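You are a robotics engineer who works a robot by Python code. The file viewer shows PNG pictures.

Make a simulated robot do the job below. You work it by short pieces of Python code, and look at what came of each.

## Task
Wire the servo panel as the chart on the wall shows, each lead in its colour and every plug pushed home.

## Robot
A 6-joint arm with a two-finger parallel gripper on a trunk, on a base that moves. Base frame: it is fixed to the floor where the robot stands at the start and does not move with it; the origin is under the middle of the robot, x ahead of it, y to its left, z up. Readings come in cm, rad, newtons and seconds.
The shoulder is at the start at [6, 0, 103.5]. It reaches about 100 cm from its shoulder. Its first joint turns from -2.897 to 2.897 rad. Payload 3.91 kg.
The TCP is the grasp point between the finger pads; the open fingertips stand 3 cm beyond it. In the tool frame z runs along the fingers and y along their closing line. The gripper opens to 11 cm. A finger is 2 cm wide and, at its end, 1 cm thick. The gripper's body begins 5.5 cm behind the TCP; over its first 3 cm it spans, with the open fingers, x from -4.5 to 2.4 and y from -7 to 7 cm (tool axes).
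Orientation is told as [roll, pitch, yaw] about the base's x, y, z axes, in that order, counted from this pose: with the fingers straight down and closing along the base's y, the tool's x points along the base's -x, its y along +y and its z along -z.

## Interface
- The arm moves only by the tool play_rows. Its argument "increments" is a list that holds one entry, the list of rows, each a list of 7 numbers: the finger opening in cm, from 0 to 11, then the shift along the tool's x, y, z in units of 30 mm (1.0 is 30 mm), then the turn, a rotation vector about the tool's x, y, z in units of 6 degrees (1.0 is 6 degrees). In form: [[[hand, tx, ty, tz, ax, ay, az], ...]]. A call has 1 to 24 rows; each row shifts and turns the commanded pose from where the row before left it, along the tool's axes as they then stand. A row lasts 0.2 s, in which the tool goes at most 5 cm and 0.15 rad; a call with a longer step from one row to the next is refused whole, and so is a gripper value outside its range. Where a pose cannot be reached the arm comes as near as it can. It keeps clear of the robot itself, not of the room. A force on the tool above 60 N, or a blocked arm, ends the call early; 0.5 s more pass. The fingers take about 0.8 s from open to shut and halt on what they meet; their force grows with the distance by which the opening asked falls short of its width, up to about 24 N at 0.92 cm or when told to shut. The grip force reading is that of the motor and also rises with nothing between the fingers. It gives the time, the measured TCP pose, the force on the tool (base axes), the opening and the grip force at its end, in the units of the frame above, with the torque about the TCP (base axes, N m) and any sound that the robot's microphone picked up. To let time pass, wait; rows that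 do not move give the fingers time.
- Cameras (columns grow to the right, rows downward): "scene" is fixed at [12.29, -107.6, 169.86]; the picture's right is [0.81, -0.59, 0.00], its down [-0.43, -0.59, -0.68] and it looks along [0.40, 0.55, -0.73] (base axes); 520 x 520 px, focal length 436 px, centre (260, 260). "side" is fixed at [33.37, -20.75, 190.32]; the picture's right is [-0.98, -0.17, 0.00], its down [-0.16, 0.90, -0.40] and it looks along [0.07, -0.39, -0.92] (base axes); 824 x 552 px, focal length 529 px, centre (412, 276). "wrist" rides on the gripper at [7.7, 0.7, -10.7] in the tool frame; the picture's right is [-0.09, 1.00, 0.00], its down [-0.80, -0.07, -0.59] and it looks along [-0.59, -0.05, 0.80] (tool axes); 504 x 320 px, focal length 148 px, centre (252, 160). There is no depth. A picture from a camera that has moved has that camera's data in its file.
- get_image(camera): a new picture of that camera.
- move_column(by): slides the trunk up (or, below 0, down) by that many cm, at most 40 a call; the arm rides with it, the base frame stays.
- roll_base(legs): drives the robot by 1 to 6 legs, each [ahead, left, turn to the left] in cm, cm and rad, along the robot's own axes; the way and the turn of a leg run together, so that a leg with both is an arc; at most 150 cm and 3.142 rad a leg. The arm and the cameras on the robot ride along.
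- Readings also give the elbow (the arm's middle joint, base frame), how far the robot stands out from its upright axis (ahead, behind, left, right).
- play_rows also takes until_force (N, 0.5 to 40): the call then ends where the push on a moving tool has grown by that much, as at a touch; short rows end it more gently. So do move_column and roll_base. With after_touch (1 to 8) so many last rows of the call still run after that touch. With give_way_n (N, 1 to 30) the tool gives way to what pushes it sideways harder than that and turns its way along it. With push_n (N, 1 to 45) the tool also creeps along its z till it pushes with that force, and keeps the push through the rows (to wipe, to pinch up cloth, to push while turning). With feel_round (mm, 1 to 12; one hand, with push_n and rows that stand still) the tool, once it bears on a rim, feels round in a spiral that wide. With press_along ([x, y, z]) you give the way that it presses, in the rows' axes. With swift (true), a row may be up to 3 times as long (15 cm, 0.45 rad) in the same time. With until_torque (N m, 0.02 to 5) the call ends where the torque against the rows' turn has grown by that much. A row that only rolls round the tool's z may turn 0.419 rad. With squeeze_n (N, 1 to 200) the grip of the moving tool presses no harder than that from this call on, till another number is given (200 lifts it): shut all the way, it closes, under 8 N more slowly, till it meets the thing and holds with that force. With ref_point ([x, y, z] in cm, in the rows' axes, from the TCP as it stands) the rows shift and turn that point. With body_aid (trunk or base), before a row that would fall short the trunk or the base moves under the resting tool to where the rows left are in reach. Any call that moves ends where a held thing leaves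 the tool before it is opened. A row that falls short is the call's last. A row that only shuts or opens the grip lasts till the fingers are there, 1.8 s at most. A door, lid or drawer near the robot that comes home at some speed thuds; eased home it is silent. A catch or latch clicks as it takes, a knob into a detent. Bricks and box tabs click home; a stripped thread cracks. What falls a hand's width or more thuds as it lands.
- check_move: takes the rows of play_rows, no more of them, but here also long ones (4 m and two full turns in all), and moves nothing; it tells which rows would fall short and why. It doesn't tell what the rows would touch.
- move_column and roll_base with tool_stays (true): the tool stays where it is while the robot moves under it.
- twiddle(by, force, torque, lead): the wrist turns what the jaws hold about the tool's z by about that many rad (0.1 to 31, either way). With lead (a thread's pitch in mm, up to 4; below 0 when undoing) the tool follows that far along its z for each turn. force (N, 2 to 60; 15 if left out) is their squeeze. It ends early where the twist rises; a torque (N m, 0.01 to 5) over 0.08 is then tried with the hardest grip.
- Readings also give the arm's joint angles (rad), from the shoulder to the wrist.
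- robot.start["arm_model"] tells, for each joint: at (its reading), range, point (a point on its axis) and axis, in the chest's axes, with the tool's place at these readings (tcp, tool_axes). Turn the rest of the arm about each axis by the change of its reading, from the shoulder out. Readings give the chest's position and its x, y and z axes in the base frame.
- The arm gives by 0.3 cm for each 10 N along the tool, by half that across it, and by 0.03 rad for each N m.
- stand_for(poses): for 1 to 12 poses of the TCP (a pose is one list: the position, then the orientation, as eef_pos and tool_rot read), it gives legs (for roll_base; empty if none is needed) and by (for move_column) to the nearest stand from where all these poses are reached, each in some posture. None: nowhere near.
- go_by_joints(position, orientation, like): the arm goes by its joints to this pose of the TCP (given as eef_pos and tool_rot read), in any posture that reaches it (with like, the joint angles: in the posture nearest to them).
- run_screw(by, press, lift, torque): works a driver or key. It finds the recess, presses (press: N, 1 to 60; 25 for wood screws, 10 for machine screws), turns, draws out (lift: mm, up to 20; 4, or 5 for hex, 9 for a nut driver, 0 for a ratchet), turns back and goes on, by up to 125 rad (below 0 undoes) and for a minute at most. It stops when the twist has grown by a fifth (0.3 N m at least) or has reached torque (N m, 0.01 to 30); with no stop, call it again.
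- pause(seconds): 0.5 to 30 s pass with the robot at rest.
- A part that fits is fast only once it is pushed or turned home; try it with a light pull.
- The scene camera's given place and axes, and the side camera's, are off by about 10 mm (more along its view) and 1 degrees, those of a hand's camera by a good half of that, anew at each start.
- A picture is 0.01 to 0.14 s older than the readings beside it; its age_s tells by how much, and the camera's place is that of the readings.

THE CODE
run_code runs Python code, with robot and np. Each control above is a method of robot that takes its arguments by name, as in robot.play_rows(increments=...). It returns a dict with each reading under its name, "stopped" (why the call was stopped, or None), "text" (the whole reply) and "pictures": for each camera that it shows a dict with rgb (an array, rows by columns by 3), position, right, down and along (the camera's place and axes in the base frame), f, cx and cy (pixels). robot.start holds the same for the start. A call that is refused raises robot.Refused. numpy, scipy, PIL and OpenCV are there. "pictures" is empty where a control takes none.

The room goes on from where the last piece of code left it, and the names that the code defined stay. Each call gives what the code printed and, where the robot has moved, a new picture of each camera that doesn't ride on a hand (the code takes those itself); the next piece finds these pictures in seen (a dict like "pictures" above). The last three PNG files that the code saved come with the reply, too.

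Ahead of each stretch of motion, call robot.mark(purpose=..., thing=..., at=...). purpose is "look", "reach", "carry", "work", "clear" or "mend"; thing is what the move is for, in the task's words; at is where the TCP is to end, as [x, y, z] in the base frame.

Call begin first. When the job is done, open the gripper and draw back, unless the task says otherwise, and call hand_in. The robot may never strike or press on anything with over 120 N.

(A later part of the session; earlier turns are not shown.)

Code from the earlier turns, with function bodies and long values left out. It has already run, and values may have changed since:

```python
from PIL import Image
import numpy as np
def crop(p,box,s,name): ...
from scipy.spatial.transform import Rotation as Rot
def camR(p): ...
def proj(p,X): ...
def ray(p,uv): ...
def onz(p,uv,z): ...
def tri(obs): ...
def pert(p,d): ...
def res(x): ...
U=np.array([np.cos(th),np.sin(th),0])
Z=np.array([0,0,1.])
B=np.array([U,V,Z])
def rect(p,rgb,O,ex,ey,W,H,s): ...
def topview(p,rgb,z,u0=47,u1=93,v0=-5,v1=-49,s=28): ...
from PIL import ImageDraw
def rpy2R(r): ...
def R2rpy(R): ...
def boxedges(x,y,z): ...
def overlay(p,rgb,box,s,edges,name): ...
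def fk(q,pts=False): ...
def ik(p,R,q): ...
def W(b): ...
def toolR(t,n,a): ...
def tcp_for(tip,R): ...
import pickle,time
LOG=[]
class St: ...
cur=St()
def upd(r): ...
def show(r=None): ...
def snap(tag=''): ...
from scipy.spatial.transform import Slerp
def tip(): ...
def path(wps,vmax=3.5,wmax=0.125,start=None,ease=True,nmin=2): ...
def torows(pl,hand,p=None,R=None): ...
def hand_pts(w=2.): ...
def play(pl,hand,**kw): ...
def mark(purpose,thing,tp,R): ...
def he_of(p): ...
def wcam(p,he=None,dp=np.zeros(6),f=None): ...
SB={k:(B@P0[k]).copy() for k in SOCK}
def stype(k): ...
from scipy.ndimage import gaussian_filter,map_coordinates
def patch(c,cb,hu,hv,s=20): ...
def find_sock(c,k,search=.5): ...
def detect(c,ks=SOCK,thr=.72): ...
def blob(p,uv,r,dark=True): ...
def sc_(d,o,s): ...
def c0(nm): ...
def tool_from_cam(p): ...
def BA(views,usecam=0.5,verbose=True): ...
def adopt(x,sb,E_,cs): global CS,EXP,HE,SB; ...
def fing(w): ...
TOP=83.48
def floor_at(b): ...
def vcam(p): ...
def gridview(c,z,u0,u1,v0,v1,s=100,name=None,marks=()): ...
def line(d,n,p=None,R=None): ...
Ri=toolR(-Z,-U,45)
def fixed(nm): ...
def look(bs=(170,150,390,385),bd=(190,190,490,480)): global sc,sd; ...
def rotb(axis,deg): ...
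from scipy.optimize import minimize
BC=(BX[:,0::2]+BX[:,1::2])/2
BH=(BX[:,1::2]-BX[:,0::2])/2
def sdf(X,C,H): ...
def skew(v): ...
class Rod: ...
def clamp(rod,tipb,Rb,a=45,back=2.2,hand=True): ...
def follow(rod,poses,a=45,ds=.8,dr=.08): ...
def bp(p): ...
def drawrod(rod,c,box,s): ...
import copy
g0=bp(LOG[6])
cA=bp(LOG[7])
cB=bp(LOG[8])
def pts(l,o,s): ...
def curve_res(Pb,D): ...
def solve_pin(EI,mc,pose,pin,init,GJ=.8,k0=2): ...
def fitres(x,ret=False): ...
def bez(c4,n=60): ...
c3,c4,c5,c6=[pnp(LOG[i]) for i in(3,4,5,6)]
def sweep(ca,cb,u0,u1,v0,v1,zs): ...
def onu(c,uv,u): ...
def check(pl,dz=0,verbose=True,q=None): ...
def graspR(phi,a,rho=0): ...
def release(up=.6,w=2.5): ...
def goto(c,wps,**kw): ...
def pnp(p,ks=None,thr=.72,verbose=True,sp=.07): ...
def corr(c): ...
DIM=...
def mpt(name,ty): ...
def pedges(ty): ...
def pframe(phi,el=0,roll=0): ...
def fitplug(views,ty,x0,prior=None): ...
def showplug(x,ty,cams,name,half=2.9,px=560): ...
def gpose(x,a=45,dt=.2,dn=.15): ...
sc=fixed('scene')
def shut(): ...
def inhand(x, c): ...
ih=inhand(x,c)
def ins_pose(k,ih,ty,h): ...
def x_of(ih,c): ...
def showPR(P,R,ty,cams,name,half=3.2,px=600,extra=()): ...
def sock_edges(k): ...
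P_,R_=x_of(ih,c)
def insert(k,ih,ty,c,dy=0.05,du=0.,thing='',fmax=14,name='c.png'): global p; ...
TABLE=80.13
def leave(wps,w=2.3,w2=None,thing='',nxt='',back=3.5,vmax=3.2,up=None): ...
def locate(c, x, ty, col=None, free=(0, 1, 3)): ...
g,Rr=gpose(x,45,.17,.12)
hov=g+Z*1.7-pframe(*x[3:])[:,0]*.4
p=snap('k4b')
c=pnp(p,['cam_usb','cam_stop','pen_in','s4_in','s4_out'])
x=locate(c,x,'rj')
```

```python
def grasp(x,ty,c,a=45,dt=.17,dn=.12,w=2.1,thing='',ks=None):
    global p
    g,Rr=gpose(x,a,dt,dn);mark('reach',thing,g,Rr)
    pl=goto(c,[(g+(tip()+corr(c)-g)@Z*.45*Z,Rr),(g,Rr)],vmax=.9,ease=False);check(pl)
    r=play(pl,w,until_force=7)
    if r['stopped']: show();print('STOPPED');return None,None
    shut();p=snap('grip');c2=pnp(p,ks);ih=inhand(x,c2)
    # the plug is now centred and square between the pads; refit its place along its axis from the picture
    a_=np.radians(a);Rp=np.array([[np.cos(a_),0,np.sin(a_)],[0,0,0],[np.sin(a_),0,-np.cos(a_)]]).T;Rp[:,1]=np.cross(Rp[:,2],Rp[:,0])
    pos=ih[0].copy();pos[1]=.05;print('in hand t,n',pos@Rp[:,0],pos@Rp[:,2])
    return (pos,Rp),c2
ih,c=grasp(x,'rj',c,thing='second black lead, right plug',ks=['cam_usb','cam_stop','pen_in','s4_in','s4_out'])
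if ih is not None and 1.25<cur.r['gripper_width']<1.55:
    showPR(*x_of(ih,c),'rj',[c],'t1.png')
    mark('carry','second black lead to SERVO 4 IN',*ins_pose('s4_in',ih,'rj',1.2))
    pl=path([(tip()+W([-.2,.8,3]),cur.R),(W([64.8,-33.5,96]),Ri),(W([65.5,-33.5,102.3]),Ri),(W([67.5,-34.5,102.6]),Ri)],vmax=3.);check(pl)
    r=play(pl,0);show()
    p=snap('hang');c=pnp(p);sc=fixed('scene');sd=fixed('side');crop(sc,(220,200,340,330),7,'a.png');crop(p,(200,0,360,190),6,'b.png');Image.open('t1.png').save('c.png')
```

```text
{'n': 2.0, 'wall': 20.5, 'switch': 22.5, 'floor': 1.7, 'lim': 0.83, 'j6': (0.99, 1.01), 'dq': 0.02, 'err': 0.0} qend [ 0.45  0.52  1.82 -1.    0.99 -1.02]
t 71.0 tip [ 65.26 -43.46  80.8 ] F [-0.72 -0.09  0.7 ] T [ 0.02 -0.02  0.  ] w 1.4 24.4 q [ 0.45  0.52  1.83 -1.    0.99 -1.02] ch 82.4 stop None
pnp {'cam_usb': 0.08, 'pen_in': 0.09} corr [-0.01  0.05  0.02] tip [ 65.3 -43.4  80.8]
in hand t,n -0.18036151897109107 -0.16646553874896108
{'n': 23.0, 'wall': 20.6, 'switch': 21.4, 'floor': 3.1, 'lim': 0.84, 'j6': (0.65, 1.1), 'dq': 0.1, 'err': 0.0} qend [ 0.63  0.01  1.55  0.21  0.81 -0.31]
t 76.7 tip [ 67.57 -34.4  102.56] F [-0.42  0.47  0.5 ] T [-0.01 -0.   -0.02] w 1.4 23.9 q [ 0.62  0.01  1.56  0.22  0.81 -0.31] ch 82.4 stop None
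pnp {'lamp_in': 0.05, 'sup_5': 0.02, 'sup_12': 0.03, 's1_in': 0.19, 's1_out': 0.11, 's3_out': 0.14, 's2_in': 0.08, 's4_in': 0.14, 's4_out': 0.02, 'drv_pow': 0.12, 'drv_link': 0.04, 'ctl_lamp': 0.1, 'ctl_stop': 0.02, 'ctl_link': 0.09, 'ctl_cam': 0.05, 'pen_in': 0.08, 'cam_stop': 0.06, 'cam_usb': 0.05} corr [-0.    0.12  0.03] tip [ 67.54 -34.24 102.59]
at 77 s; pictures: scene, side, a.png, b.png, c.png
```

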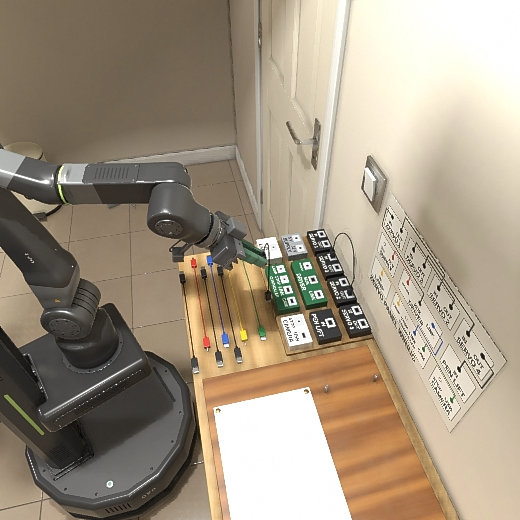

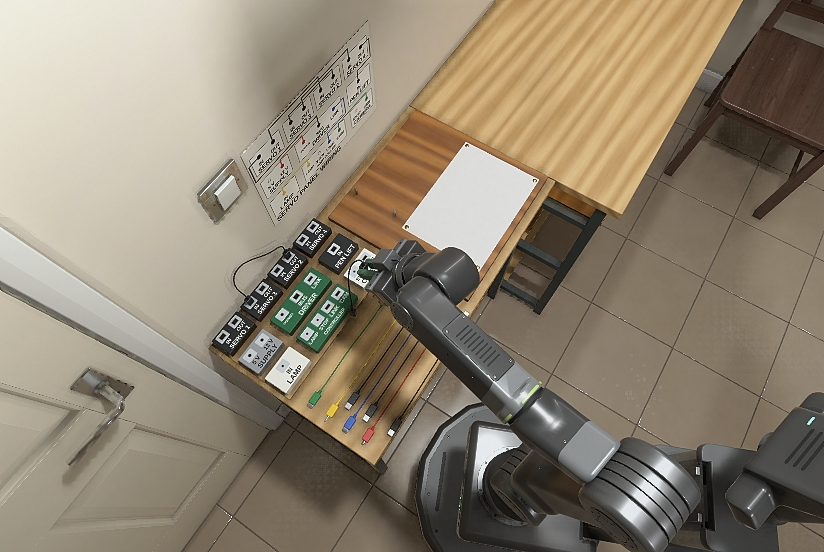

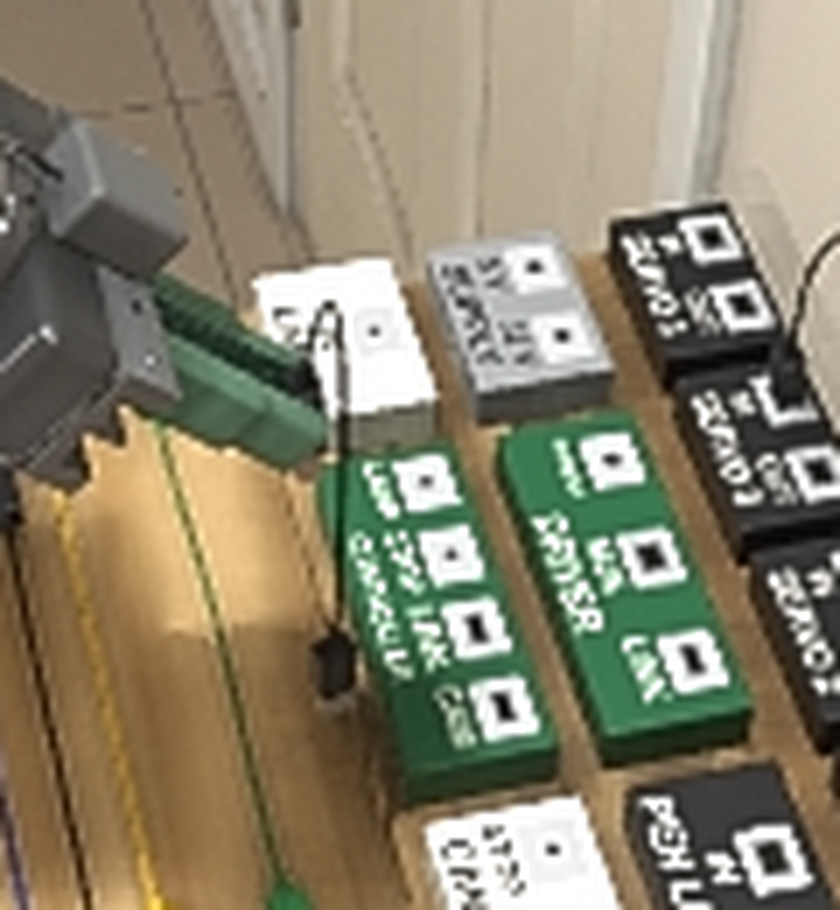

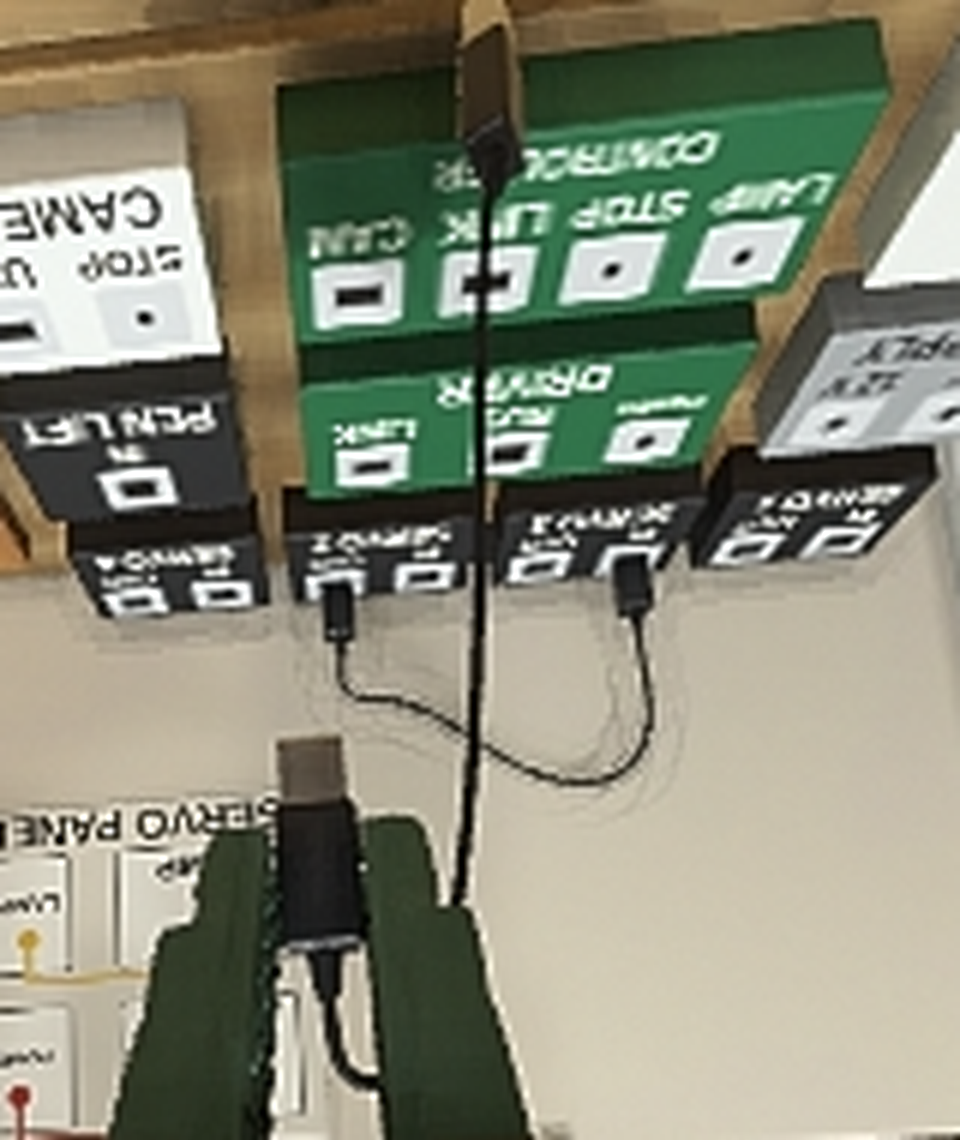

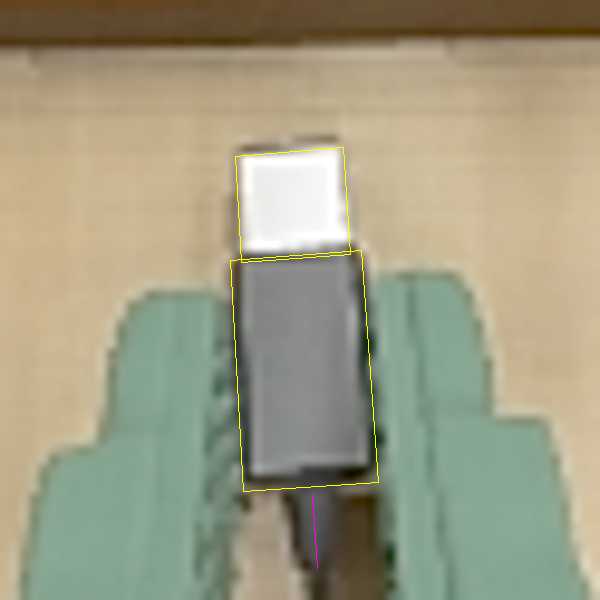

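```python
X=tri([(c,(281.7,14)),(sc,(267.7,295.2))]);print(B@X)
crop(p,(262,0,302,40),22,'a.png');crop(sc,(255,280,281,308),30,'b.png');crop(sd,(338,295,366,325),28,'c.png')
```

```text
[ 69.82 -29.3   83.76]
at 77 s; pictures: a.png, b.png, c.png
```

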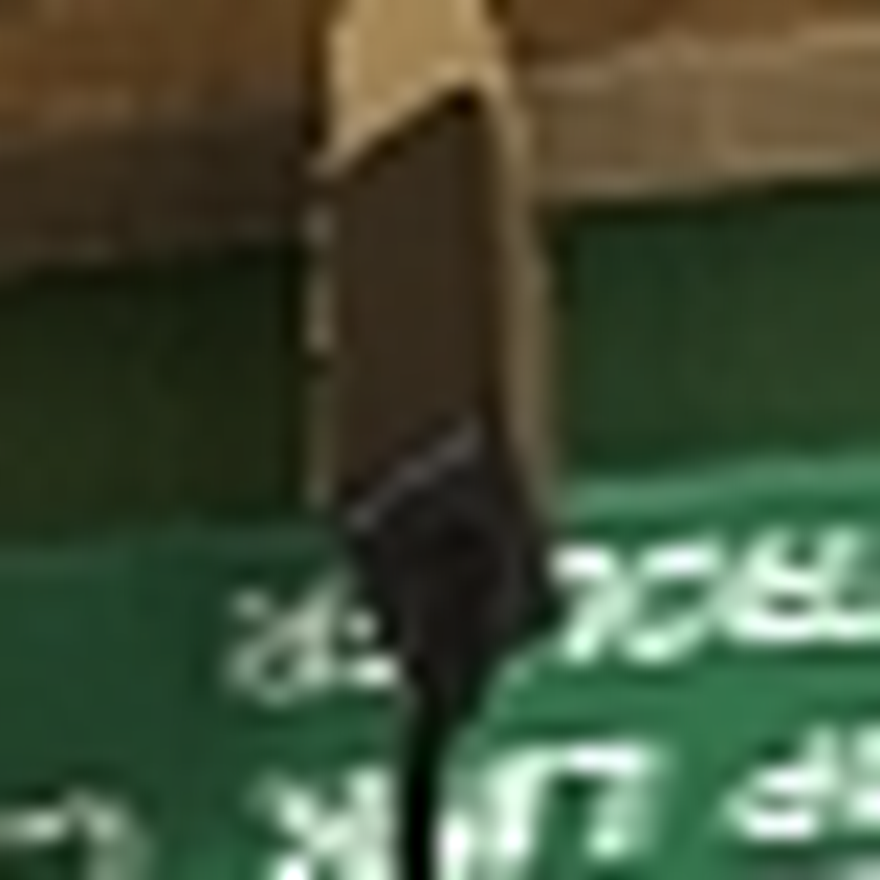

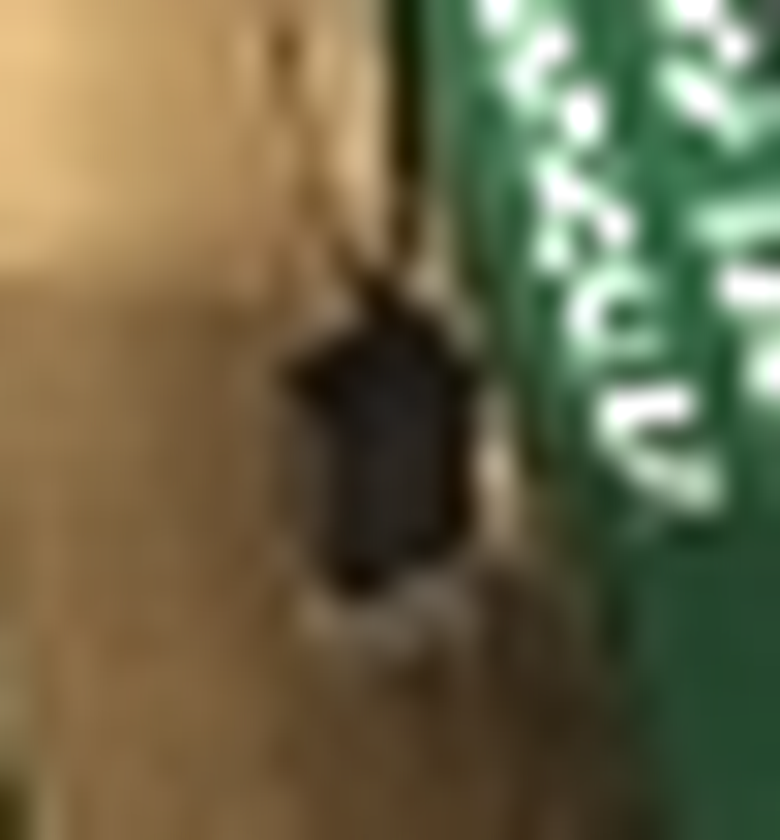

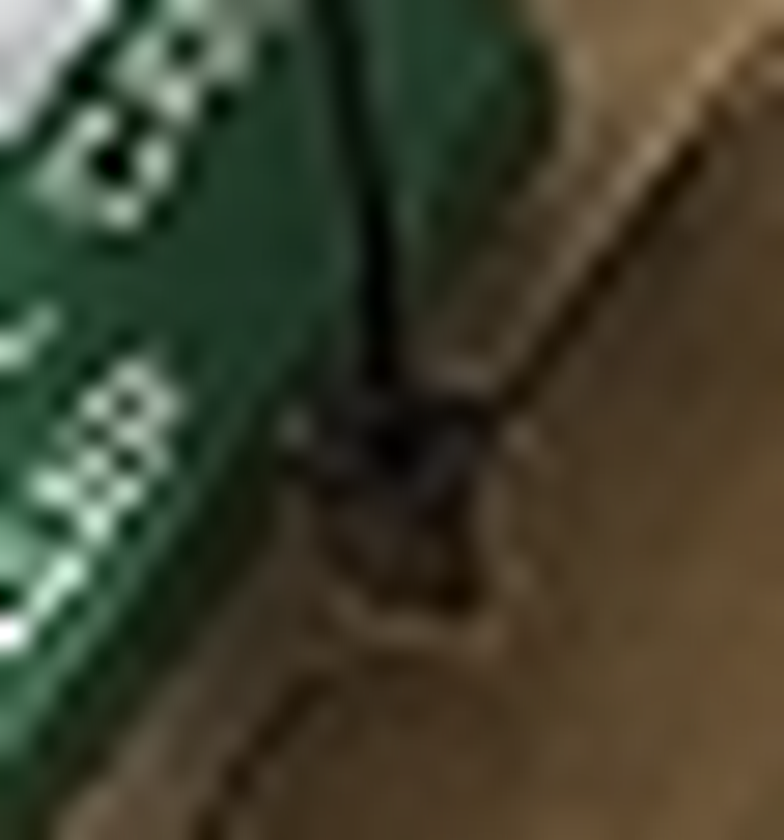

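```python
class Rod2(Rod):
    def __init__(s,k=1.5,f=1.9,mc=.4,kt=1.,ft=1.,mu=.6,N=8,l=2.39,boot=2.39,nose=(1.2,1.17,.8),body=(2.5,1.4,1.0)):
        Rod.__init__(s,N=N,L=N*l,mc=mc,mu=mu,nose=nose,body=body);s.K=np.tile([k,k,k*kt],(N+1,1));s.f=np.tile([f,f,f*ft],(N+1,1));s.ks=60.;s.boot=boot
        o=np.array([0,0,boot-.75]);s.pp=np.r_[s.pp+o,[[0,0,boot*.4],[0,0,boot*.8]]];s.com=s.com+o;s.tipz+=o[2];s.anc=np.zeros((N+1,3));s.kf=12.
        s.own=np.r_[np.arange(N),np.arange(N),np.full(len(s.pp)+2,N)];s.Sel=(s.own[None]>=np.arange(N+1)[:,None]).astype(float)
    def eg(s,x):
        th=x.reshape(-1,3);P,Rs,Jr,X=s.fk(th);N=s.N
        G=np.zeros_like(X);E=.5*(s.K*th*th).sum()+.5*s.visc*((th-s.th)**2).sum()
        d=th-s.anc;tq=np.clip(s.ks*d,-s.f,s.f);E+=(tq*d-.5*tq*tq/s.ks).sum()
        E+=s.mc/N*(X[:N,2]-85).sum()+X[-2,2]-85;G[:N,2]=s.mc/N;G[-2,2]=1
        kc=25.;d,n=sdf(X[:-2],s.C,s.H);pen=np.maximum(.15-d,0);E+=.5*kc*(pen**2).sum();G[:-2]-=kc*pen[:,None]*n;s._N=kc*pen;s._n=n
        if s.hand is not None:
            hp,hR,hC,hH=s.hand;d,n=sdf((X[:2*N]-hp)@hR,hC,hH);pen=np.maximum(.15-d,0);E+=.5*kc*(pen**2).sum();G[:2*N]-=kc*pen[:,None]*(n@hR.T)
        if s.Xp is not None:
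            dx=X[:-2]-s.Xp;dx-=(dx*s.nn).sum(1)[:,None]*s.nn;m=np.sqrt((dx**2).sum(1))+1e-9;F=np.minimum(s.kf*m,s.mu*s.Nn);E+=(F*m-.5*F*F/s.kf).sum();G[:-2]+=(F/m)[:,None]*dx;s._el=(F/s.kf/m)[:,None]*dx
        F=s.Sel@G;M=s.Sel@np.cross(X,G);T=M-np.cross(P,F)
        g=np.einsum('nij,ni->nj',Rs@Jr,T)+s.K*th+s.visc*(th-s.th)+tq
        return E,g.ravel()
    def step(s,p0,R0,visc=.05,it=200):
        s.p0=p0;s.R0=R0;s.visc=visc;s.C=np.r_[BC,s.extra[:,:3]];s.H=np.r_[BH,s.extra[:,3:]];s._el=0
        for rep in range(2):
            o=minimize(s.eg,(s.th if rep==0 else th).ravel(),jac=True,method='L-BFGS-B',options=dict(maxiter=it//2,maxcor=25,ftol=1e-8));s.eg(o.x);th=o.x.reshape(-1,3)
            if s.Xp is None: break
            s.Nn=.5*s._N+.5*s.Nn;s.nn=s._n.copy()
        s.th=th;s.anc=th-np.clip(th-s.anc,-s.f/s.ks,s.f/s.ks)
        s.P,s.Rs,_,s.X=s.fk(s.th);s.Xp=s.X[:-2]-s._el;s.Nn=s._N.copy();s.nn=s._n.copy()
    def state(s):
        R=s.Rs[-1];t=R[:,2];c=s.P[-1]+t*(s.boot+1.25)
        return 'body %s nose %s phi %.0f el %.0f wide %s'%(c.round(1),s.X[-1].round(1),np.degrees(np.arctan2(t[1],-t[0])),np.degrees(np.arcsin(-t[2])),R[:,1].round(2))
def follow2(rod,poses,a=45,ds=.7,dr=.08):
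    for (p0,R0_),(p1,R1) in zip(poses[:-1],poses[1:]):
        n=int(max(np.linalg.norm(p1-p0)/ds,np.linalg.norm(Rot.from_matrix(R0_.T@R1).as_rotvec())/dr,1));sl=Slerp([0,1],Rot.from_matrix([R0_,R1]))
        for i in range(1,n+1): rod.step(*clamp(rod,p0+(p1-p0)*i/n,sl(i/n).as_matrix(),a,back=1.45+rod.boot))
RiB=B@Ri
def rb_(d): return B@rotb(U,d)@Ri
A_=np.array
T1=[[g0,(g0[0]+[-.2,.8,3],g0[1]),cA],[cA,(A_([77,-33.2,101]),rb_(-6)),cB],[cB,(A_([78.5,-31,104.8]),rb_(-7)),(A_([72.5,-24.4,105.8]),rb_(-5))],
[(A_([72.5,-24.4,105.8]),rb_(-5)),(A_([71.2,-24.9,104.0]),rb_(-4)),(A_([72.2,-27.6,103.4]),rb_(-3)),(A_([73.8,-31.2,101.4]),RiB),(A_([75.5,-33.6,97.8]),RiB),(A_([81,-33.6,92.5]),RiB),(A_([88,-33.4,88.8]),RiB),(A_([89.8,-33.4,86.8]),RiB)]]
gk4=bp(LOG[-2]);T2=[gk4,(gk4[0]+[-.2,.8,3],gk4[1]),(A_([64.8,-33.5,96]),RiB),(A_([65.5,-33.5,102.3]),RiB),(A_([67.55,-34.3,102.6]),RiB)]
print('obs: A nose 69.6,-21.5 el64 | B nose 76.3,-29.6 el45 | C nose 74.6,-23.3,85.2 wide .9,.42 | D body 77,-22.5 phi4 flat | E body 69.8,-29.3,83.8 wide .87,.5')
for k,f in((1.5,1.9),(1.0,1.0),(2.5,1.0)):
    t1=time.time();rod=Rod2(k=k,f=f);rod.step(*clamp(rod,*g0,back=1.45+rod.boot));print(k,f)
    for seg in T1: follow2(rod,seg);print('  ',rod.state())
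    rod=Rod2(k=k,f=f);rod.step(*clamp(rod,*gk4,back=1.45+rod.boot));follow2(rod,T2);print('  E',rod.state(),round(time.time()-t1))
```

```text
obs: A nose 69.6,-21.5 el64 | B nose 76.3,-29.6 el45 | C nose 74.6,-23.3,85.2 wide .9,.42 | D body 77,-22.5 phi4 flat | E body 69.8,-29.3,83.8 wide .87,.5
1.5 1.9
   body [ 70.3 -19.8  82.8] nose [ 69.6 -18.5  80.8] phi 64 el 53 wide [-0.5  -0.79 -0.37]
   body [ 77.2 -26.   85.6] nose [ 75.8 -25.4  83.7] phi 24 el 52 wide [-0.43 -0.9   0.02]
   body [ 71.8 -19.8  88. ] nose [ 71.5 -19.5  85.6] phi 47 el 81 wide [-0.56 -0.83 -0.04]
   body [ 70.9 -26.5  83.8] nose [ 68.5 -26.2  83.2] phi 8 el 14 wide [-0.15 -0.99 -0.  ]
  E body [ 67.7 -30.   84.7] nose [ 67.4 -29.7  82.3] phi 51 el 80 wide [-0.55 -0.84 -0.05] 6
1.0 1.0
   body [ 70.  -21.2  82.2] nose [ 69.2 -19.7  80.4] phi 60 el 46 wide [-0.7  -0.68 -0.22]
   body [ 75.8 -28.2  85.6] nose [ 74.2 -27.7  83.8] phi 18 el 48 wide [-0.53 -0.82  0.22]
   body [ 72.4 -21.4  87.7] nose [ 72.1 -21.2  85.3] phi 42 el 82 wide [-0.7  -0.72  0.  ]
   body [ 69.9 -27.7  82.8] nose [ 67.7 -27.4  81.8] phi 7 el 26 wide [-0.1  -0.99 -0.06]
  E body [ 68.2 -31.3  84.4] nose [ 68. -31.  82.] phi 58 el 82 wide [-0.72 -0.7  -0.03] 6
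2.5 1.0
   body [ 70.1 -21.7  82.3] nose [ 69.2 -20.6  80.4] phi 54 el 54 wide [-0.58 -0.79 -0.21]
   body [ 79.  -26.2  85.4] nose [ 77.8 -25.6  83.4] phi 26 el 56 wide [-0.52 -0.85  0.06]
   body [ 72.9 -19.7  88.7] nose [ 72.6 -19.5  86.2] phi 46 el 82 wide [-0.62 -0.78 -0.02]
   body [ 75.5 -23.7  84. ] nose [ 73.  -23.8  84. ] phi -1 el 1 wide [ 0.03 -1.    0.01]
  E body [ 68.6 -29.8  85.4] nose [ 68.4 -29.5  83. ] phi 55 el 81 wide [-0.66 -0.75 -0.04] 6
at 77 s; pictures: none, as the robot has not moved
```

```python
def hung(k,f,mu,T,target,kt=1.):
    rod=Rod2(k=k,f=f,mu=mu,kt=kt);rod.step(*clamp(rod,*T[0],back=1.45+rod.boot));follow2(rod,T)
    o=rod.P[-1]-rod.p0;d=np.arctan2(*(np.array(target)[:2]-rod.p0[:2])[::-1])-np.arctan2(o[1],o[0]);Rz=Rot.from_rotvec([0,0,d]).as_matrix()
    rod.th=rod.th@Rz.T;rod.anc=rod.anc@Rz.T;rod.Xp=None;rod.step(rod.p0,rod.R0);return rod
PAR=((1.5,1.9,.6),(1.0,1.0,.9),(2.0,1.2,.4),(1.2,1.5,1.0))
H0=[hung(*q,T2,[69.8,-29.3]) for q in PAR]
for r_ in H0: print(r_.state())
def trial(H,start,wps,R=RiB):
    for r_ in H:
        rod=copy.deepcopy(r_);follow2(rod,[start]+[(A_(w[:3],float),w[3] if len(w)>3 else R) for w in wps]);print('   ',rod.state())
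end=[(88.5,-38.5,88.8),(89.9,-38.55,86.9),(89.9,-38.55,84.6)]
for nm,w in (('straight',[(68.5,-34.5,101),(75,-36,98.5),(83,-38,93)]),('low',[(67,-34.5,100.8),(72,-35,97),(81,-37.5,91)]),('high',[(70,-34.5,102.6),(77,-36,101),(84,-38,95)])):
    print(nm);trial(H0,T2[-1],w+end)
```

```text
body [ 68.9 -30.4  84.7] nose [ 68.8 -30.   82.3] phi 68 el 80 wide [-0.92 -0.4  -0.  ]
body [ 68.4 -31.5  84.3] nose [ 68.2 -31.2  81.9] phi 60 el 83 wide [-0.77 -0.63 -0.02]
body [ 68.7 -30.3  85.1] nose [ 68.4 -29.9  82.7] phi 55 el 78 wide [-0.79 -0.61 -0.01]
body [ 68.6 -30.9  84.5] nose [ 68.4 -30.5  82.1] phi 64 el 80 wide [-0.89 -0.46 -0.  ]
straight
    body [ 69.8 -31.5  83.4] nose [ 67.4 -31.2  83. ] phi 8 el 8 wide [-0.12 -0.99 -0.11]
    body [ 69.8 -32.2  82.9] nose [ 67.5 -31.8  82. ] phi 10 el 22 wide [ 0.08 -0.83 -0.55]
    body [ 69.7 -32.   82.9] nose [ 67.5 -31.7  81.9] phi 5 el 23 wide [ 0.36 -0.3  -0.89]
    body [ 70.7 -31.6  83.9] nose [ 68.4 -31.1  83.2] phi 13 el 17 wide [-0.31 -0.89  0.35]
low
    body [ 72.6 -30.7  84.1] nose [ 70.2 -31.   84.2] phi -6 el -2 wide [ 0.11 -0.95  0.3 ]
    body [ 69.8 -30.7  83.2] nose [ 67.5 -30.1  82.6] phi 15 el 14 wide [-0.09 -0.83 -0.54]
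    body [ 69.8 -31.5  83. ] nose [ 67.5 -31.1  82.2] phi 11 el 20 wide [ 0.27 -0.35 -0.9 ]
    body [ 70.9 -30.6  84. ] nose [ 68.5 -30.3  83.8] phi 7 el 6 wide [-0.14 -0.95  0.27]
high
    body [ 78.7 -35.1  81.6] nose [ 76.3 -35.5  81.3] phi -8 el 9 wide [-0.01 -0.7   0.71]
    body [ 71.3 -32.4  84. ] nose [ 68.9 -32.3  84.1] phi 3 el -2 wide [-0.05 -1.    0.02]
    body [ 71.8 -31.6  84. ] nose [ 69.4 -31.5  84.1] phi 1 el -2 wide [-0.03 -1.   -0.07]
    body [ 71.4 -31.8  84.2] nose [ 69.  -31.5  84.4] phi 7 el -5 wide [-0.09 -0.94  0.34]
at 77 s; pictures: none, as the robot has not moved
```

```python
def yw(d): return B@rotb(Z,d)@Ri
H0+=[hung(1.5,1.5,.7,T2,[69.8,-29.3],kt=.4),hung(1.2,1.2,.5,T2,[69.8,-29.3],kt=2)]
for nm,w in (('yaw40 straight',[(70,-34.5,102.4,yw(40)),(76,-36,99.5,yw(30)),(83,-38,94,yw(10))]),
             ('yaw40 high',[(71,-34.5,102.6,yw(40)),(77,-36,100.8,yw(35)),(84,-38,94.8,yw(10))]),
             ('top oblique',[(69,-31,105.3),(70.8,-29.5,105.3),(71,-29.7,103.7),(75,-37,102.5),(78,-40,98.5),(84,-39.5,92.5)]),
             ('top straight',[(69,-33,105.3),(70.3,-33,105.3),(70.8,-33,103.7),(77,-35.5,101.5),(84,-38,94)])):
    print(nm);trial(H0,T2[-1],w+end)
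```

```text
yaw40 straight
    body [ 69.8 -31.9  83.3] nose [ 67.4 -31.6  82.9] phi 6 el 9 wide [-0.08 -0.99 -0.1 ]
    body [ 77.7 -34.2  83.1] nose [ 77.  -34.2  80.7] phi -0 el 74 wide [-0.2  -0.98  0.06]
    body [ 69.7 -32.2  82.8] nose [ 67.5 -32.1  81.8] phi 4 el 26 wide [ 0.4  -0.27 -0.88]
    body [ 69.8 -31.9  83.2] nose [ 67.4 -31.7  82.7] phi 5 el 11 wide [-0.11 -0.99  0.09]
    body [ 69.8 -32.1  83.1] nose [ 67.5 -31.9  82.4] phi 4 el 16 wide [-0.1  -0.99  0.07]
    body [ 79.  -35.4  82.2] nose [ 77.  -36.4  81.2] phi -24 el 23 wide [ 0.01 -0.72  0.7 ]
yaw40 high
    body [ 70.9 -31.3  84.1] nose [ 68.5 -31.   84.2] phi 8 el -2 wide [-0.12 -0.94  0.31]
    body [ 74.7 -35.2  81.5] nose [ 72.3 -35.4  81.8] phi -4 el -7 wide [ 0.11 -0.89  0.45]
    body [ 70.9 -32.4  84. ] nose [ 68.5 -32.5  84. ] phi -1 el -0 wide [ 0.01 -0.99 -0.15]
    body [ 70.7 -31.9  84.1] nose [ 68.3 -31.6  84.3] phi 8 el -3 wide [-0.11 -0.95  0.3 ]
    body [ 70.5 -31.8  83.9] nose [ 68.  -31.7  83.9] phi 3 el 1 wide [-0.05 -1.   -0.02]
    body [ 70.9 -32.4  84. ] nose [ 68.5 -32.2  84.2] phi 3 el -3 wide [-0.06 -1.   -0.03]
top oblique
    body [ 76.7 -30.4  84.4] nose [ 75.8 -28.3  85.2] phi 66 el -19 wide [-0.17 -0.42  0.89]
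    body [ 69.8 -32.5  82.9] nose [ 67.6 -32.2  82. ] phi 8 el 22 wide [ 0.09 -0.86 -0.5 ]
    body [ 77.1 -29.6  84. ] nose [ 74.7 -30.2  84.2] phi -13 el -5 wide [ 0.23 -0.97  0.09]
    body [ 74.7 -28.7  84.5] nose [ 73.4 -26.7  84.9] phi 57 el -11 wide [-0.34 -0.42  0.84]
    body [ 75.8 -29.9  84.4] nose [ 74.5 -27.9  84.9] phi 56 el -11 wide [-0.24 -0.36  0.9 ]
    body [ 73.1 -35.1  81.5] nose [ 70.6 -35.2  81.5] phi -2 el -2 wide [ 0.05 -0.77  0.64]
top straight
    body [ 74.7 -29.7  84.3] nose [ 72.3 -29.9  84.6] phi -5 el -8 wide [ 0.14 -0.93  0.33]
    body [ 73.8 -31.4  84.2] nose [ 71.4 -31.3  84.4] phi 3 el -5 wide [-0.03 -0.97  0.24]
    body [ 75.2 -29.8  84.1] nose [ 72.8 -30.2  84.4] phi -9 el -7 wide [ 0.16 -0.99 -0.03]
    body [ 78.6 -30.6  84.4] nose [ 77.2 -28.7  84.7] phi 53 el -9 wide [-0.59 -0.56  0.58]
    body [ 74.1 -30.4  84.1] nose [ 71.7 -30.8  84.4] phi -9 el -7 wide [ 0.17 -0.99  0.03]
    body [ 71.9 -31.6  84. ] nose [ 69.5 -31.4  84.2] phi 5 el -4 wide [-0.08 -1.    0.02]
at 77 s; pictures: none, as the robot has not moved
```

```python
for nm,w in (('a',[(70.5,-32.5,102.6,yw(40)),(77,-33,100.8,yw(35)),(84,-36,94.8,yw(10))]),
             ('b',[(69,-32.5,102.6,yw(40)),(77,-33,100.8,yw(30)),(84,-35.5,96,yw(10)),(88,-37.8,91)]),
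             ('c',[(70.5,-32.5,102.6,yw(20)),(77,-33,100.8,yw(20)),(84,-36,94.8,yw(5))])):
    print(nm);trial(H0,T2[-1],w+end)
```

```text
a
    body [ 80.1 -29.2  84.2] nose [ 77.7 -29.5  84.3] phi -8 el -1 wide [ 0.14 -0.86  0.5 ]
    body [ 77.7 -34.1  83.1] nose [ 77.  -34.3  80.8] phi -21 el 73 wide [-0.16 -0.97  0.16]
    body [ 72.1 -29.3  84.1] nose [ 69.7 -29.   84.1] phi 9 el -1 wide [-0.15 -0.97 -0.17]
    body [ 71.1 -29.7  84. ] nose [ 68.7 -29.2  83.9] phi 11 el 1 wide [-0.2  -0.98 -0.02]
    body [ 70.9 -29.9  84. ] nose [ 68.5 -29.6  83.9] phi 9 el 1 wide [-0.15 -0.99 -0.04]
    body [ 71.4 -30.2  84. ] nose [ 69.  -29.8  84.1] phi 10 el -3 wide [-0.18 -0.98 -0.07]
b
    body [ 71.6 -29.3  84.1] nose [ 69.2 -28.7  84.2] phi 14 el -1 wide [-0.23 -0.94  0.24]
    body [ 70.9 -30.   84. ] nose [ 68.5 -29.5  84. ] phi 13 el -1 wide [-0.22 -0.98 -0.02]
    body [ 72.1 -29.3  84.1] nose [ 69.6 -29.   84.2] phi 7 el -1 wide [-0.13 -0.94 -0.3 ]
    body [ 71.1 -29.5  84. ] nose [ 68.7 -29.   84.1] phi 12 el -2 wide [-0.22 -0.98 -0.02]
    body [ 71.1 -29.4  84. ] nose [ 68.6 -29.   84. ] phi 10 el 0 wide [-0.18 -0.98 -0.04]
    body [ 80.2 -29.9  84.3] nose [ 78.3 -31.4  84.3] phi -38 el -2 wide [ 0.34 -0.4   0.85]
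c
    body [ 71.9 -29.1  84.1] nose [ 69.5 -28.6  84.2] phi 14 el -2 wide [-0.23 -0.95  0.2 ]
    body [ 71.1 -30.   84. ] nose [ 68.7 -29.4  84.1] phi 13 el -2 wide [-0.22 -0.97 -0.03]
    body [ 72.  -29.4  84.1] nose [ 69.6 -29.1  84.1] phi 8 el -1 wide [-0.14 -0.97 -0.2 ]
    body [ 71.6 -29.7  84.1] nose [ 69.2 -29.2  84.2] phi 13 el -2 wide [-0.22 -0.95  0.22]
    body [ 72.3 -28.6  84. ] nose [ 69.9 -28.1  84.1] phi 14 el -2 wide [-0.24 -0.97  0.03]
    body [ 71.5 -30.4  84. ] nose [ 69.1 -29.9  84.2] phi 10 el -4 wide [-0.17 -0.98 -0.08]
at 77 s; pictures: none, as the robot has not moved
```

```python
g,Rs_=ins_pose('s4_in',ih,'rj',1.25)
mark('carry','second black lead to SERVO 4 IN',g,Rs_)
def yW(d): return rotb(Z,d)@Ri
pl=path([(W([70.5,-32.5,102.6]),yW(20)),(W([77,-33,100.8]),yW(20)),(W([84,-36,94.8]),yW(5)),(W([88.5,-38.5,88.8]),Rs_),(g,Rs_)],vmax=2.2);check(pl)
r=play(pl,0);show()
p=snap('pre s4_in');c=pnp(p,['s4_in','s4_out','s2_in','s3_out','pen_in','drv_link'],thr=.6);sc=fixed('scene');sd=fixed('side')
showPR(*x_of(ih,c),'rj',[c],'c.png',extra=sock_edges('s4_in'));crop(sc,(240,240,370,350),7,'a.png');crop(sd,(250,220,390,370),6,'b.png')
```

```text
{'n': 17.0, 'wall': 5.5, 'switch': 11.0, 'floor': 6.6, 'lim': 0.99, 'j6': (0.54, 1.02), 'dq': 0.17, 'err': 0.01} qend [ 0.61  0.64  1.21  0.29  0.54 -0.39]
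t 81.9 tip [ 89.65 -38.41  87.25] F [ 0.21 -0.24  0.2 ] T [-0.02  0.    0.01] w 1.4 24.0 q [ 0.62  0.62  1.22  0.31  0.54 -0.42] ch 82.4 stop None
pnp {'s4_in': 0.14, 's4_out': 0.37, 's2_in': 0.03, 's3_out': 0.18, 'pen_in': 0.02, 'drv_link': 0.15} corr [-0.04 -0.03 -0.01] tip [ 89.64 -38.41  87.25]
at 82 s; pictures: scene, side, c.png, a.png, b.png
```

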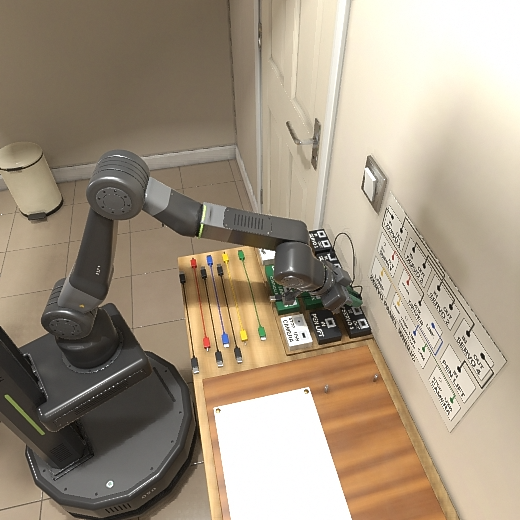

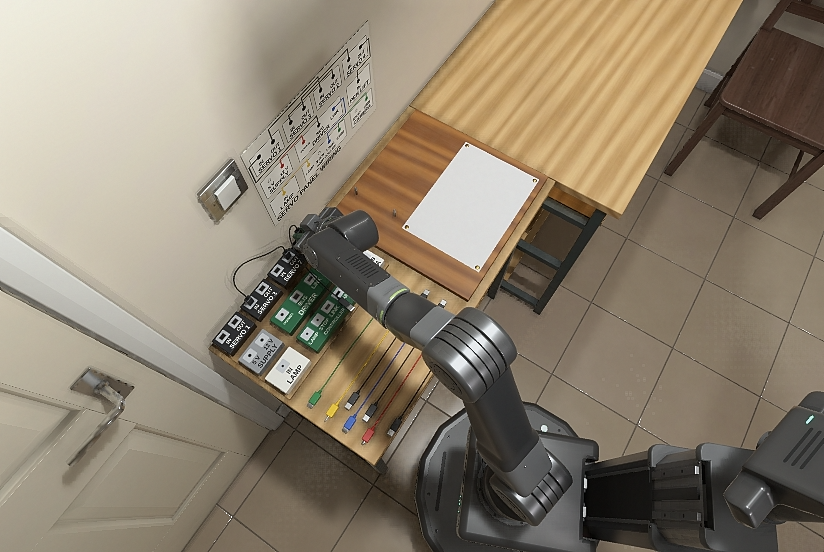

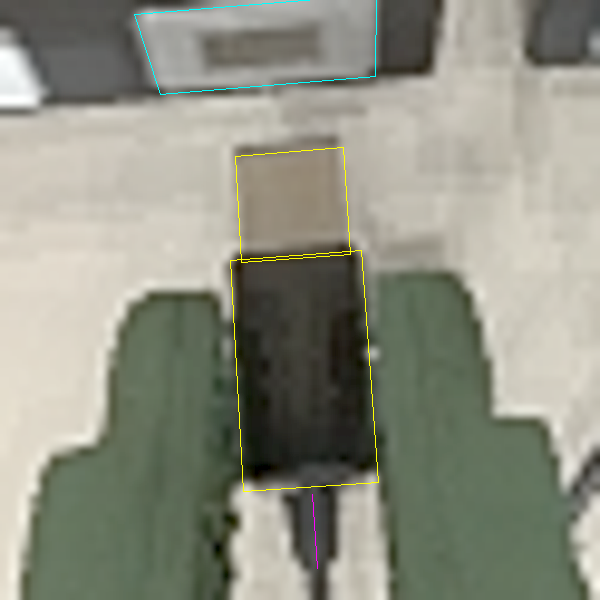

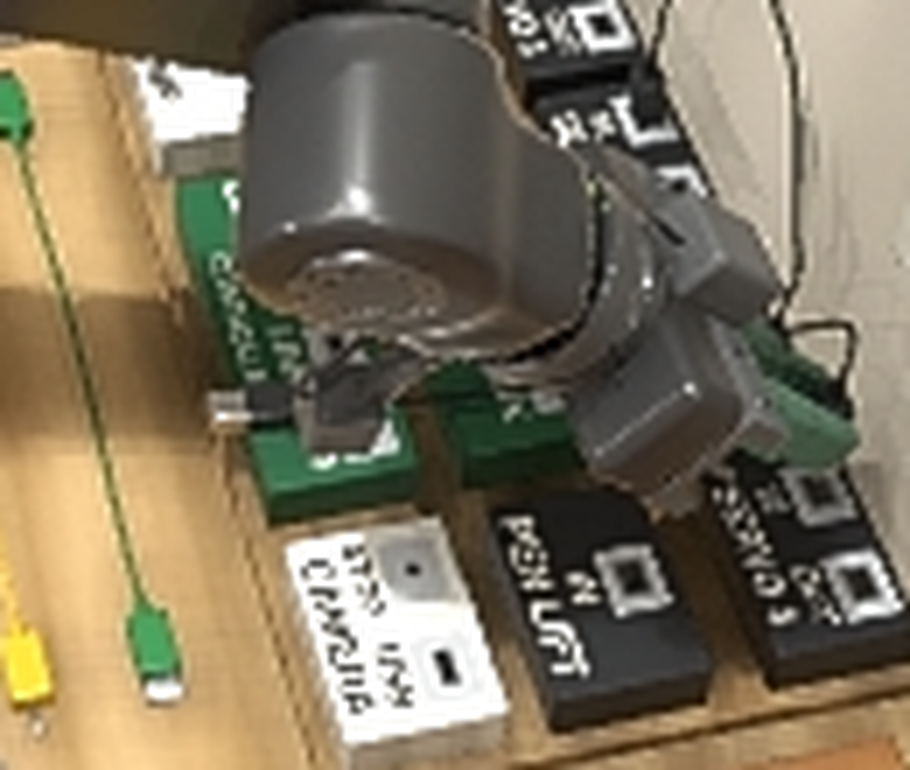

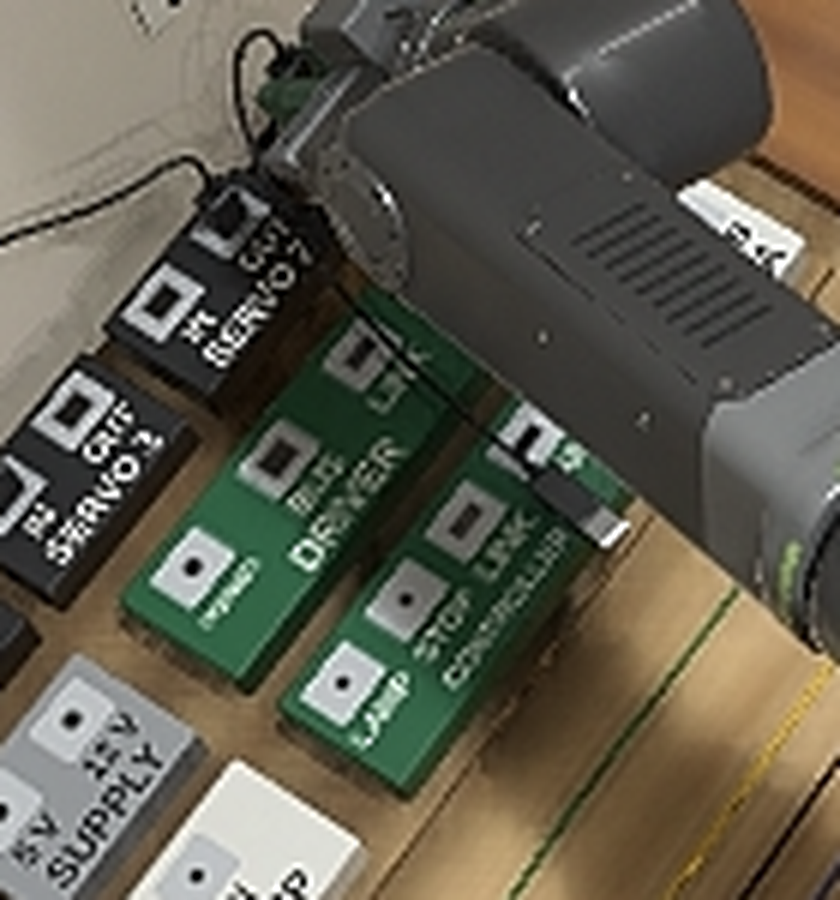

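```python
def insert(k,ih,ty,c,dy=0.05,du=0.,thing='',fmax=14,name='c.png',over=.6):
    global p
    bl,_,_,nl,_,_=DIM[ty];P_,R_=x_of(ih,c);nose=B@(P_+R_[:,0]*(bl/2+nl)+c['R'][:,1]*(dy-ih[0][1]));d=SB[k]-nose;d[0]+=du
    a=np.degrees(np.arctan2(ih[1][2,0],ih[1][0,0]));Rt=toolR(-Z,-U,a);z0=(B@tip())[2];h=-d[2]
    print('offset',d);assert abs(d[0])<.9 and abs(d[1])<.9 and .3<h<2.5
    mark('work',thing,tip()+W(d)-Z*nl,Rt)
    t1=tip()+W([d[0],d[1],-max(h-.5,.1)]);pl=path([(t1,Rt)],vmax=.45,ease=False);rest=min(h-.1,.5)+nl+over
    pl+=line(-Z*rest,int(np.ceil(rest/.18)),pl[-1][0],Rt)
    r=play(pl,0,until_force=fmax);show();dep=z0-(B@tip())[2]-h;print('depth',round(dep,2),'of',nl,'heard',r.get('heard'))
    p=snap('ins '+k);crop(p,(205,90,300,180),8,name);return r
r=insert('s4_in',ih,'rj',c,thing='second black lead, plug into SERVO 4 IN')
```

```text
offset [ 0.16 -0.26 -1.51]
t 85.9 tip [ 89.88 -38.7   84.59] F [-1.63  1.26  3.6 ] T [ 0.06 -0.05  0.02] w 1.4 24.0 q [ 0.62  0.66  1.24  0.33  0.49 -0.44] ch 82.4 stop stopped in row 16: the force on the tool changed by as much as was asked; the commanded pose now lies on the row's line, as far along as the tool got
depth 1.16 of 1.2 heard snap
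at 86 s; pictures: scene, side, c.png
```

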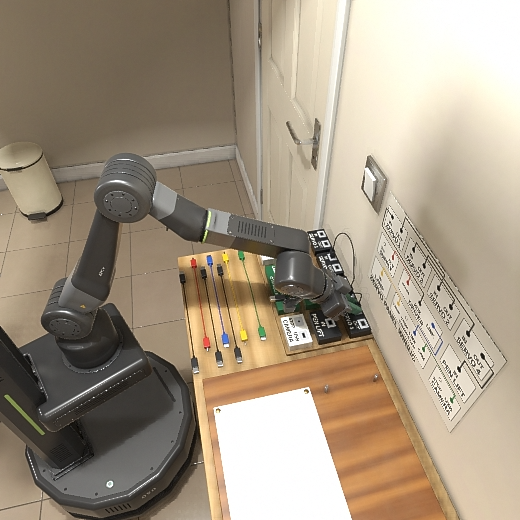

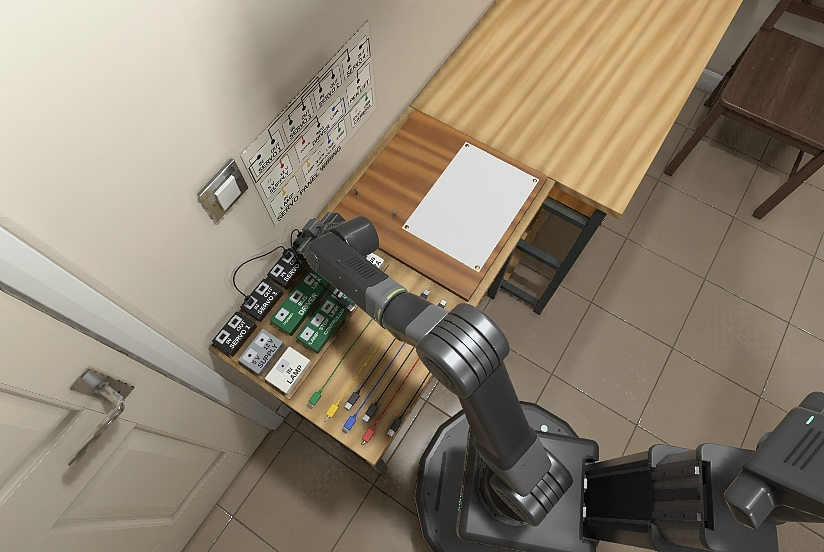

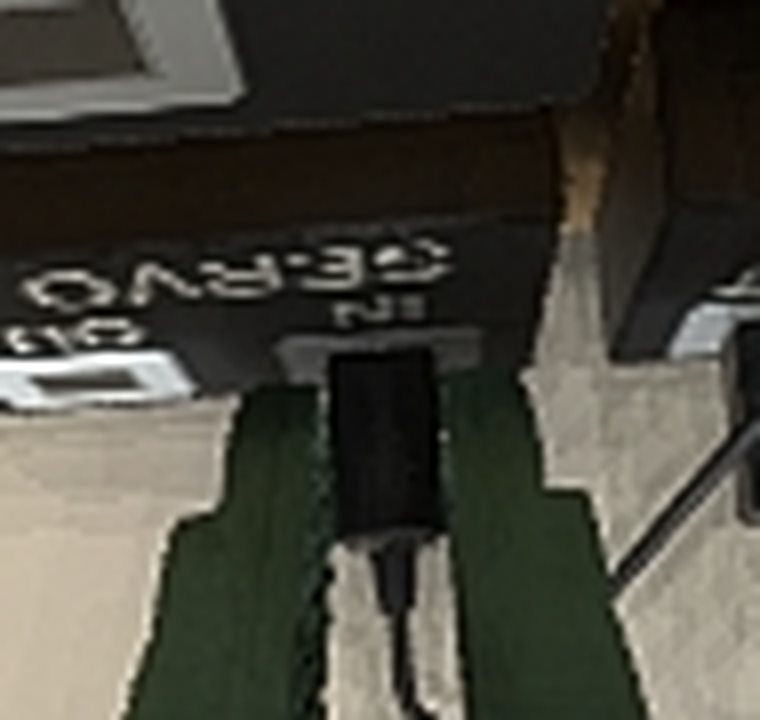

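```python
sc=fixed('scene');sd=fixed('side')
x=locate(sd,[72.3,-31,TOP+.5,5,0,0],'rj',col=(0,-1.,0))
showplug(x,'rj',[sd,sc],'a.png',px=700)
for a in(35,38,40):
  for dz in(0,6,10):
    g,Rr=gpose(x,a,.12,.15);print(a,dz,end=' ');check([(g+Z*1.7-3*Rr[:,2],Rr),(g-3*Rr[:,2],Rr)],dz=dz,q=[.4,.9,1,0,1.6,0])
```

```text
located [ 72.58 -31.13  83.98   4.92   0.     0.  ] 22.9
35 0 {'n': 2.0, 'wall': 1.7, 'switch': 1.8, 'floor': 5.0, 'lim': -0.07, 'j6': (2.04, 2.08), 'dq': 0.48, 'err': 0.0} qend [0.48 0.89 0.83 0.01 2.04 0.02]
35 6 {'n': 2.0, 'wall': 1.7, 'switch': 1.8, 'floor': 5.0, 'lim': 0.06, 'j6': (1.91, 1.95), 'dq': 0.04, 'err': 0.0} qend [0.48 0.94 0.9  0.01 1.91 0.02]
35 10 {'n': 2.0, 'wall': 1.7, 'switch': 1.8, 'floor': 5.0, 'lim': 0.14, 'j6': (1.83, 1.86), 'dq': 0.03, 'err': 0.0} qend [0.48 0.98 0.94 0.01 1.83 0.02]
38 0 {'n': 2.0, 'wall': 0.7, 'switch': 1.9, 'floor': 4.6, 'lim': -0.13, 'j6': (2.1, 2.14), 'dq': 0.54, 'err': 0.0} qend [0.48 0.92 0.79 0.01 2.1  0.02]
38 6 {'n': 2.0, 'wall': 0.7, 'switch': 1.9, 'floor': 4.6, 'lim': 0.0, 'j6': (1.97, 2.01), 'dq': 0.03, 'err': 0.0} qend [0.48 0.97 0.87 0.01 1.97 0.02]
38 10 {'n': 2.0, 'wall': 0.7, 'switch': 1.9, 'floor': 4.6, 'lim': 0.08, 'j6': (1.89, 1.93), 'dq': 0.03, 'err': 0.0} qend [0.48 1.01 0.9  0.01 1.89 0.02]
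40 0 {'n': 2.0, 'wall': 0.1, 'switch': 2.0, 'floor': 4.3, 'lim': -0.17, 'j6': (2.14, 2.17), 'dq': 0.57, 'err': 0.0} qend [0.48 0.94 0.77 0.01 2.14 0.02]
40 6 {'n': 2.0, 'wall': 0.1, 'switch': 2.0, 'floor': 4.3, 'lim': -0.04, 'j6': (2.01, 2.04), 'dq': 0.03, 'err': 0.0} qend [0.48 0.99 0.84 0.01 2.01 0.02]
40 10 {'n': 2.0, 'wall': 0.1, 'switch': 2.0, 'floor': 4.3, 'lim': 0.04, 'j6': (1.93, 1.97), 'dq': 0.03, 'err': 0.0} qend [0.48 1.03 0.87 0.01 1.93 0.02]
at 86 s; pictures: a.png
```

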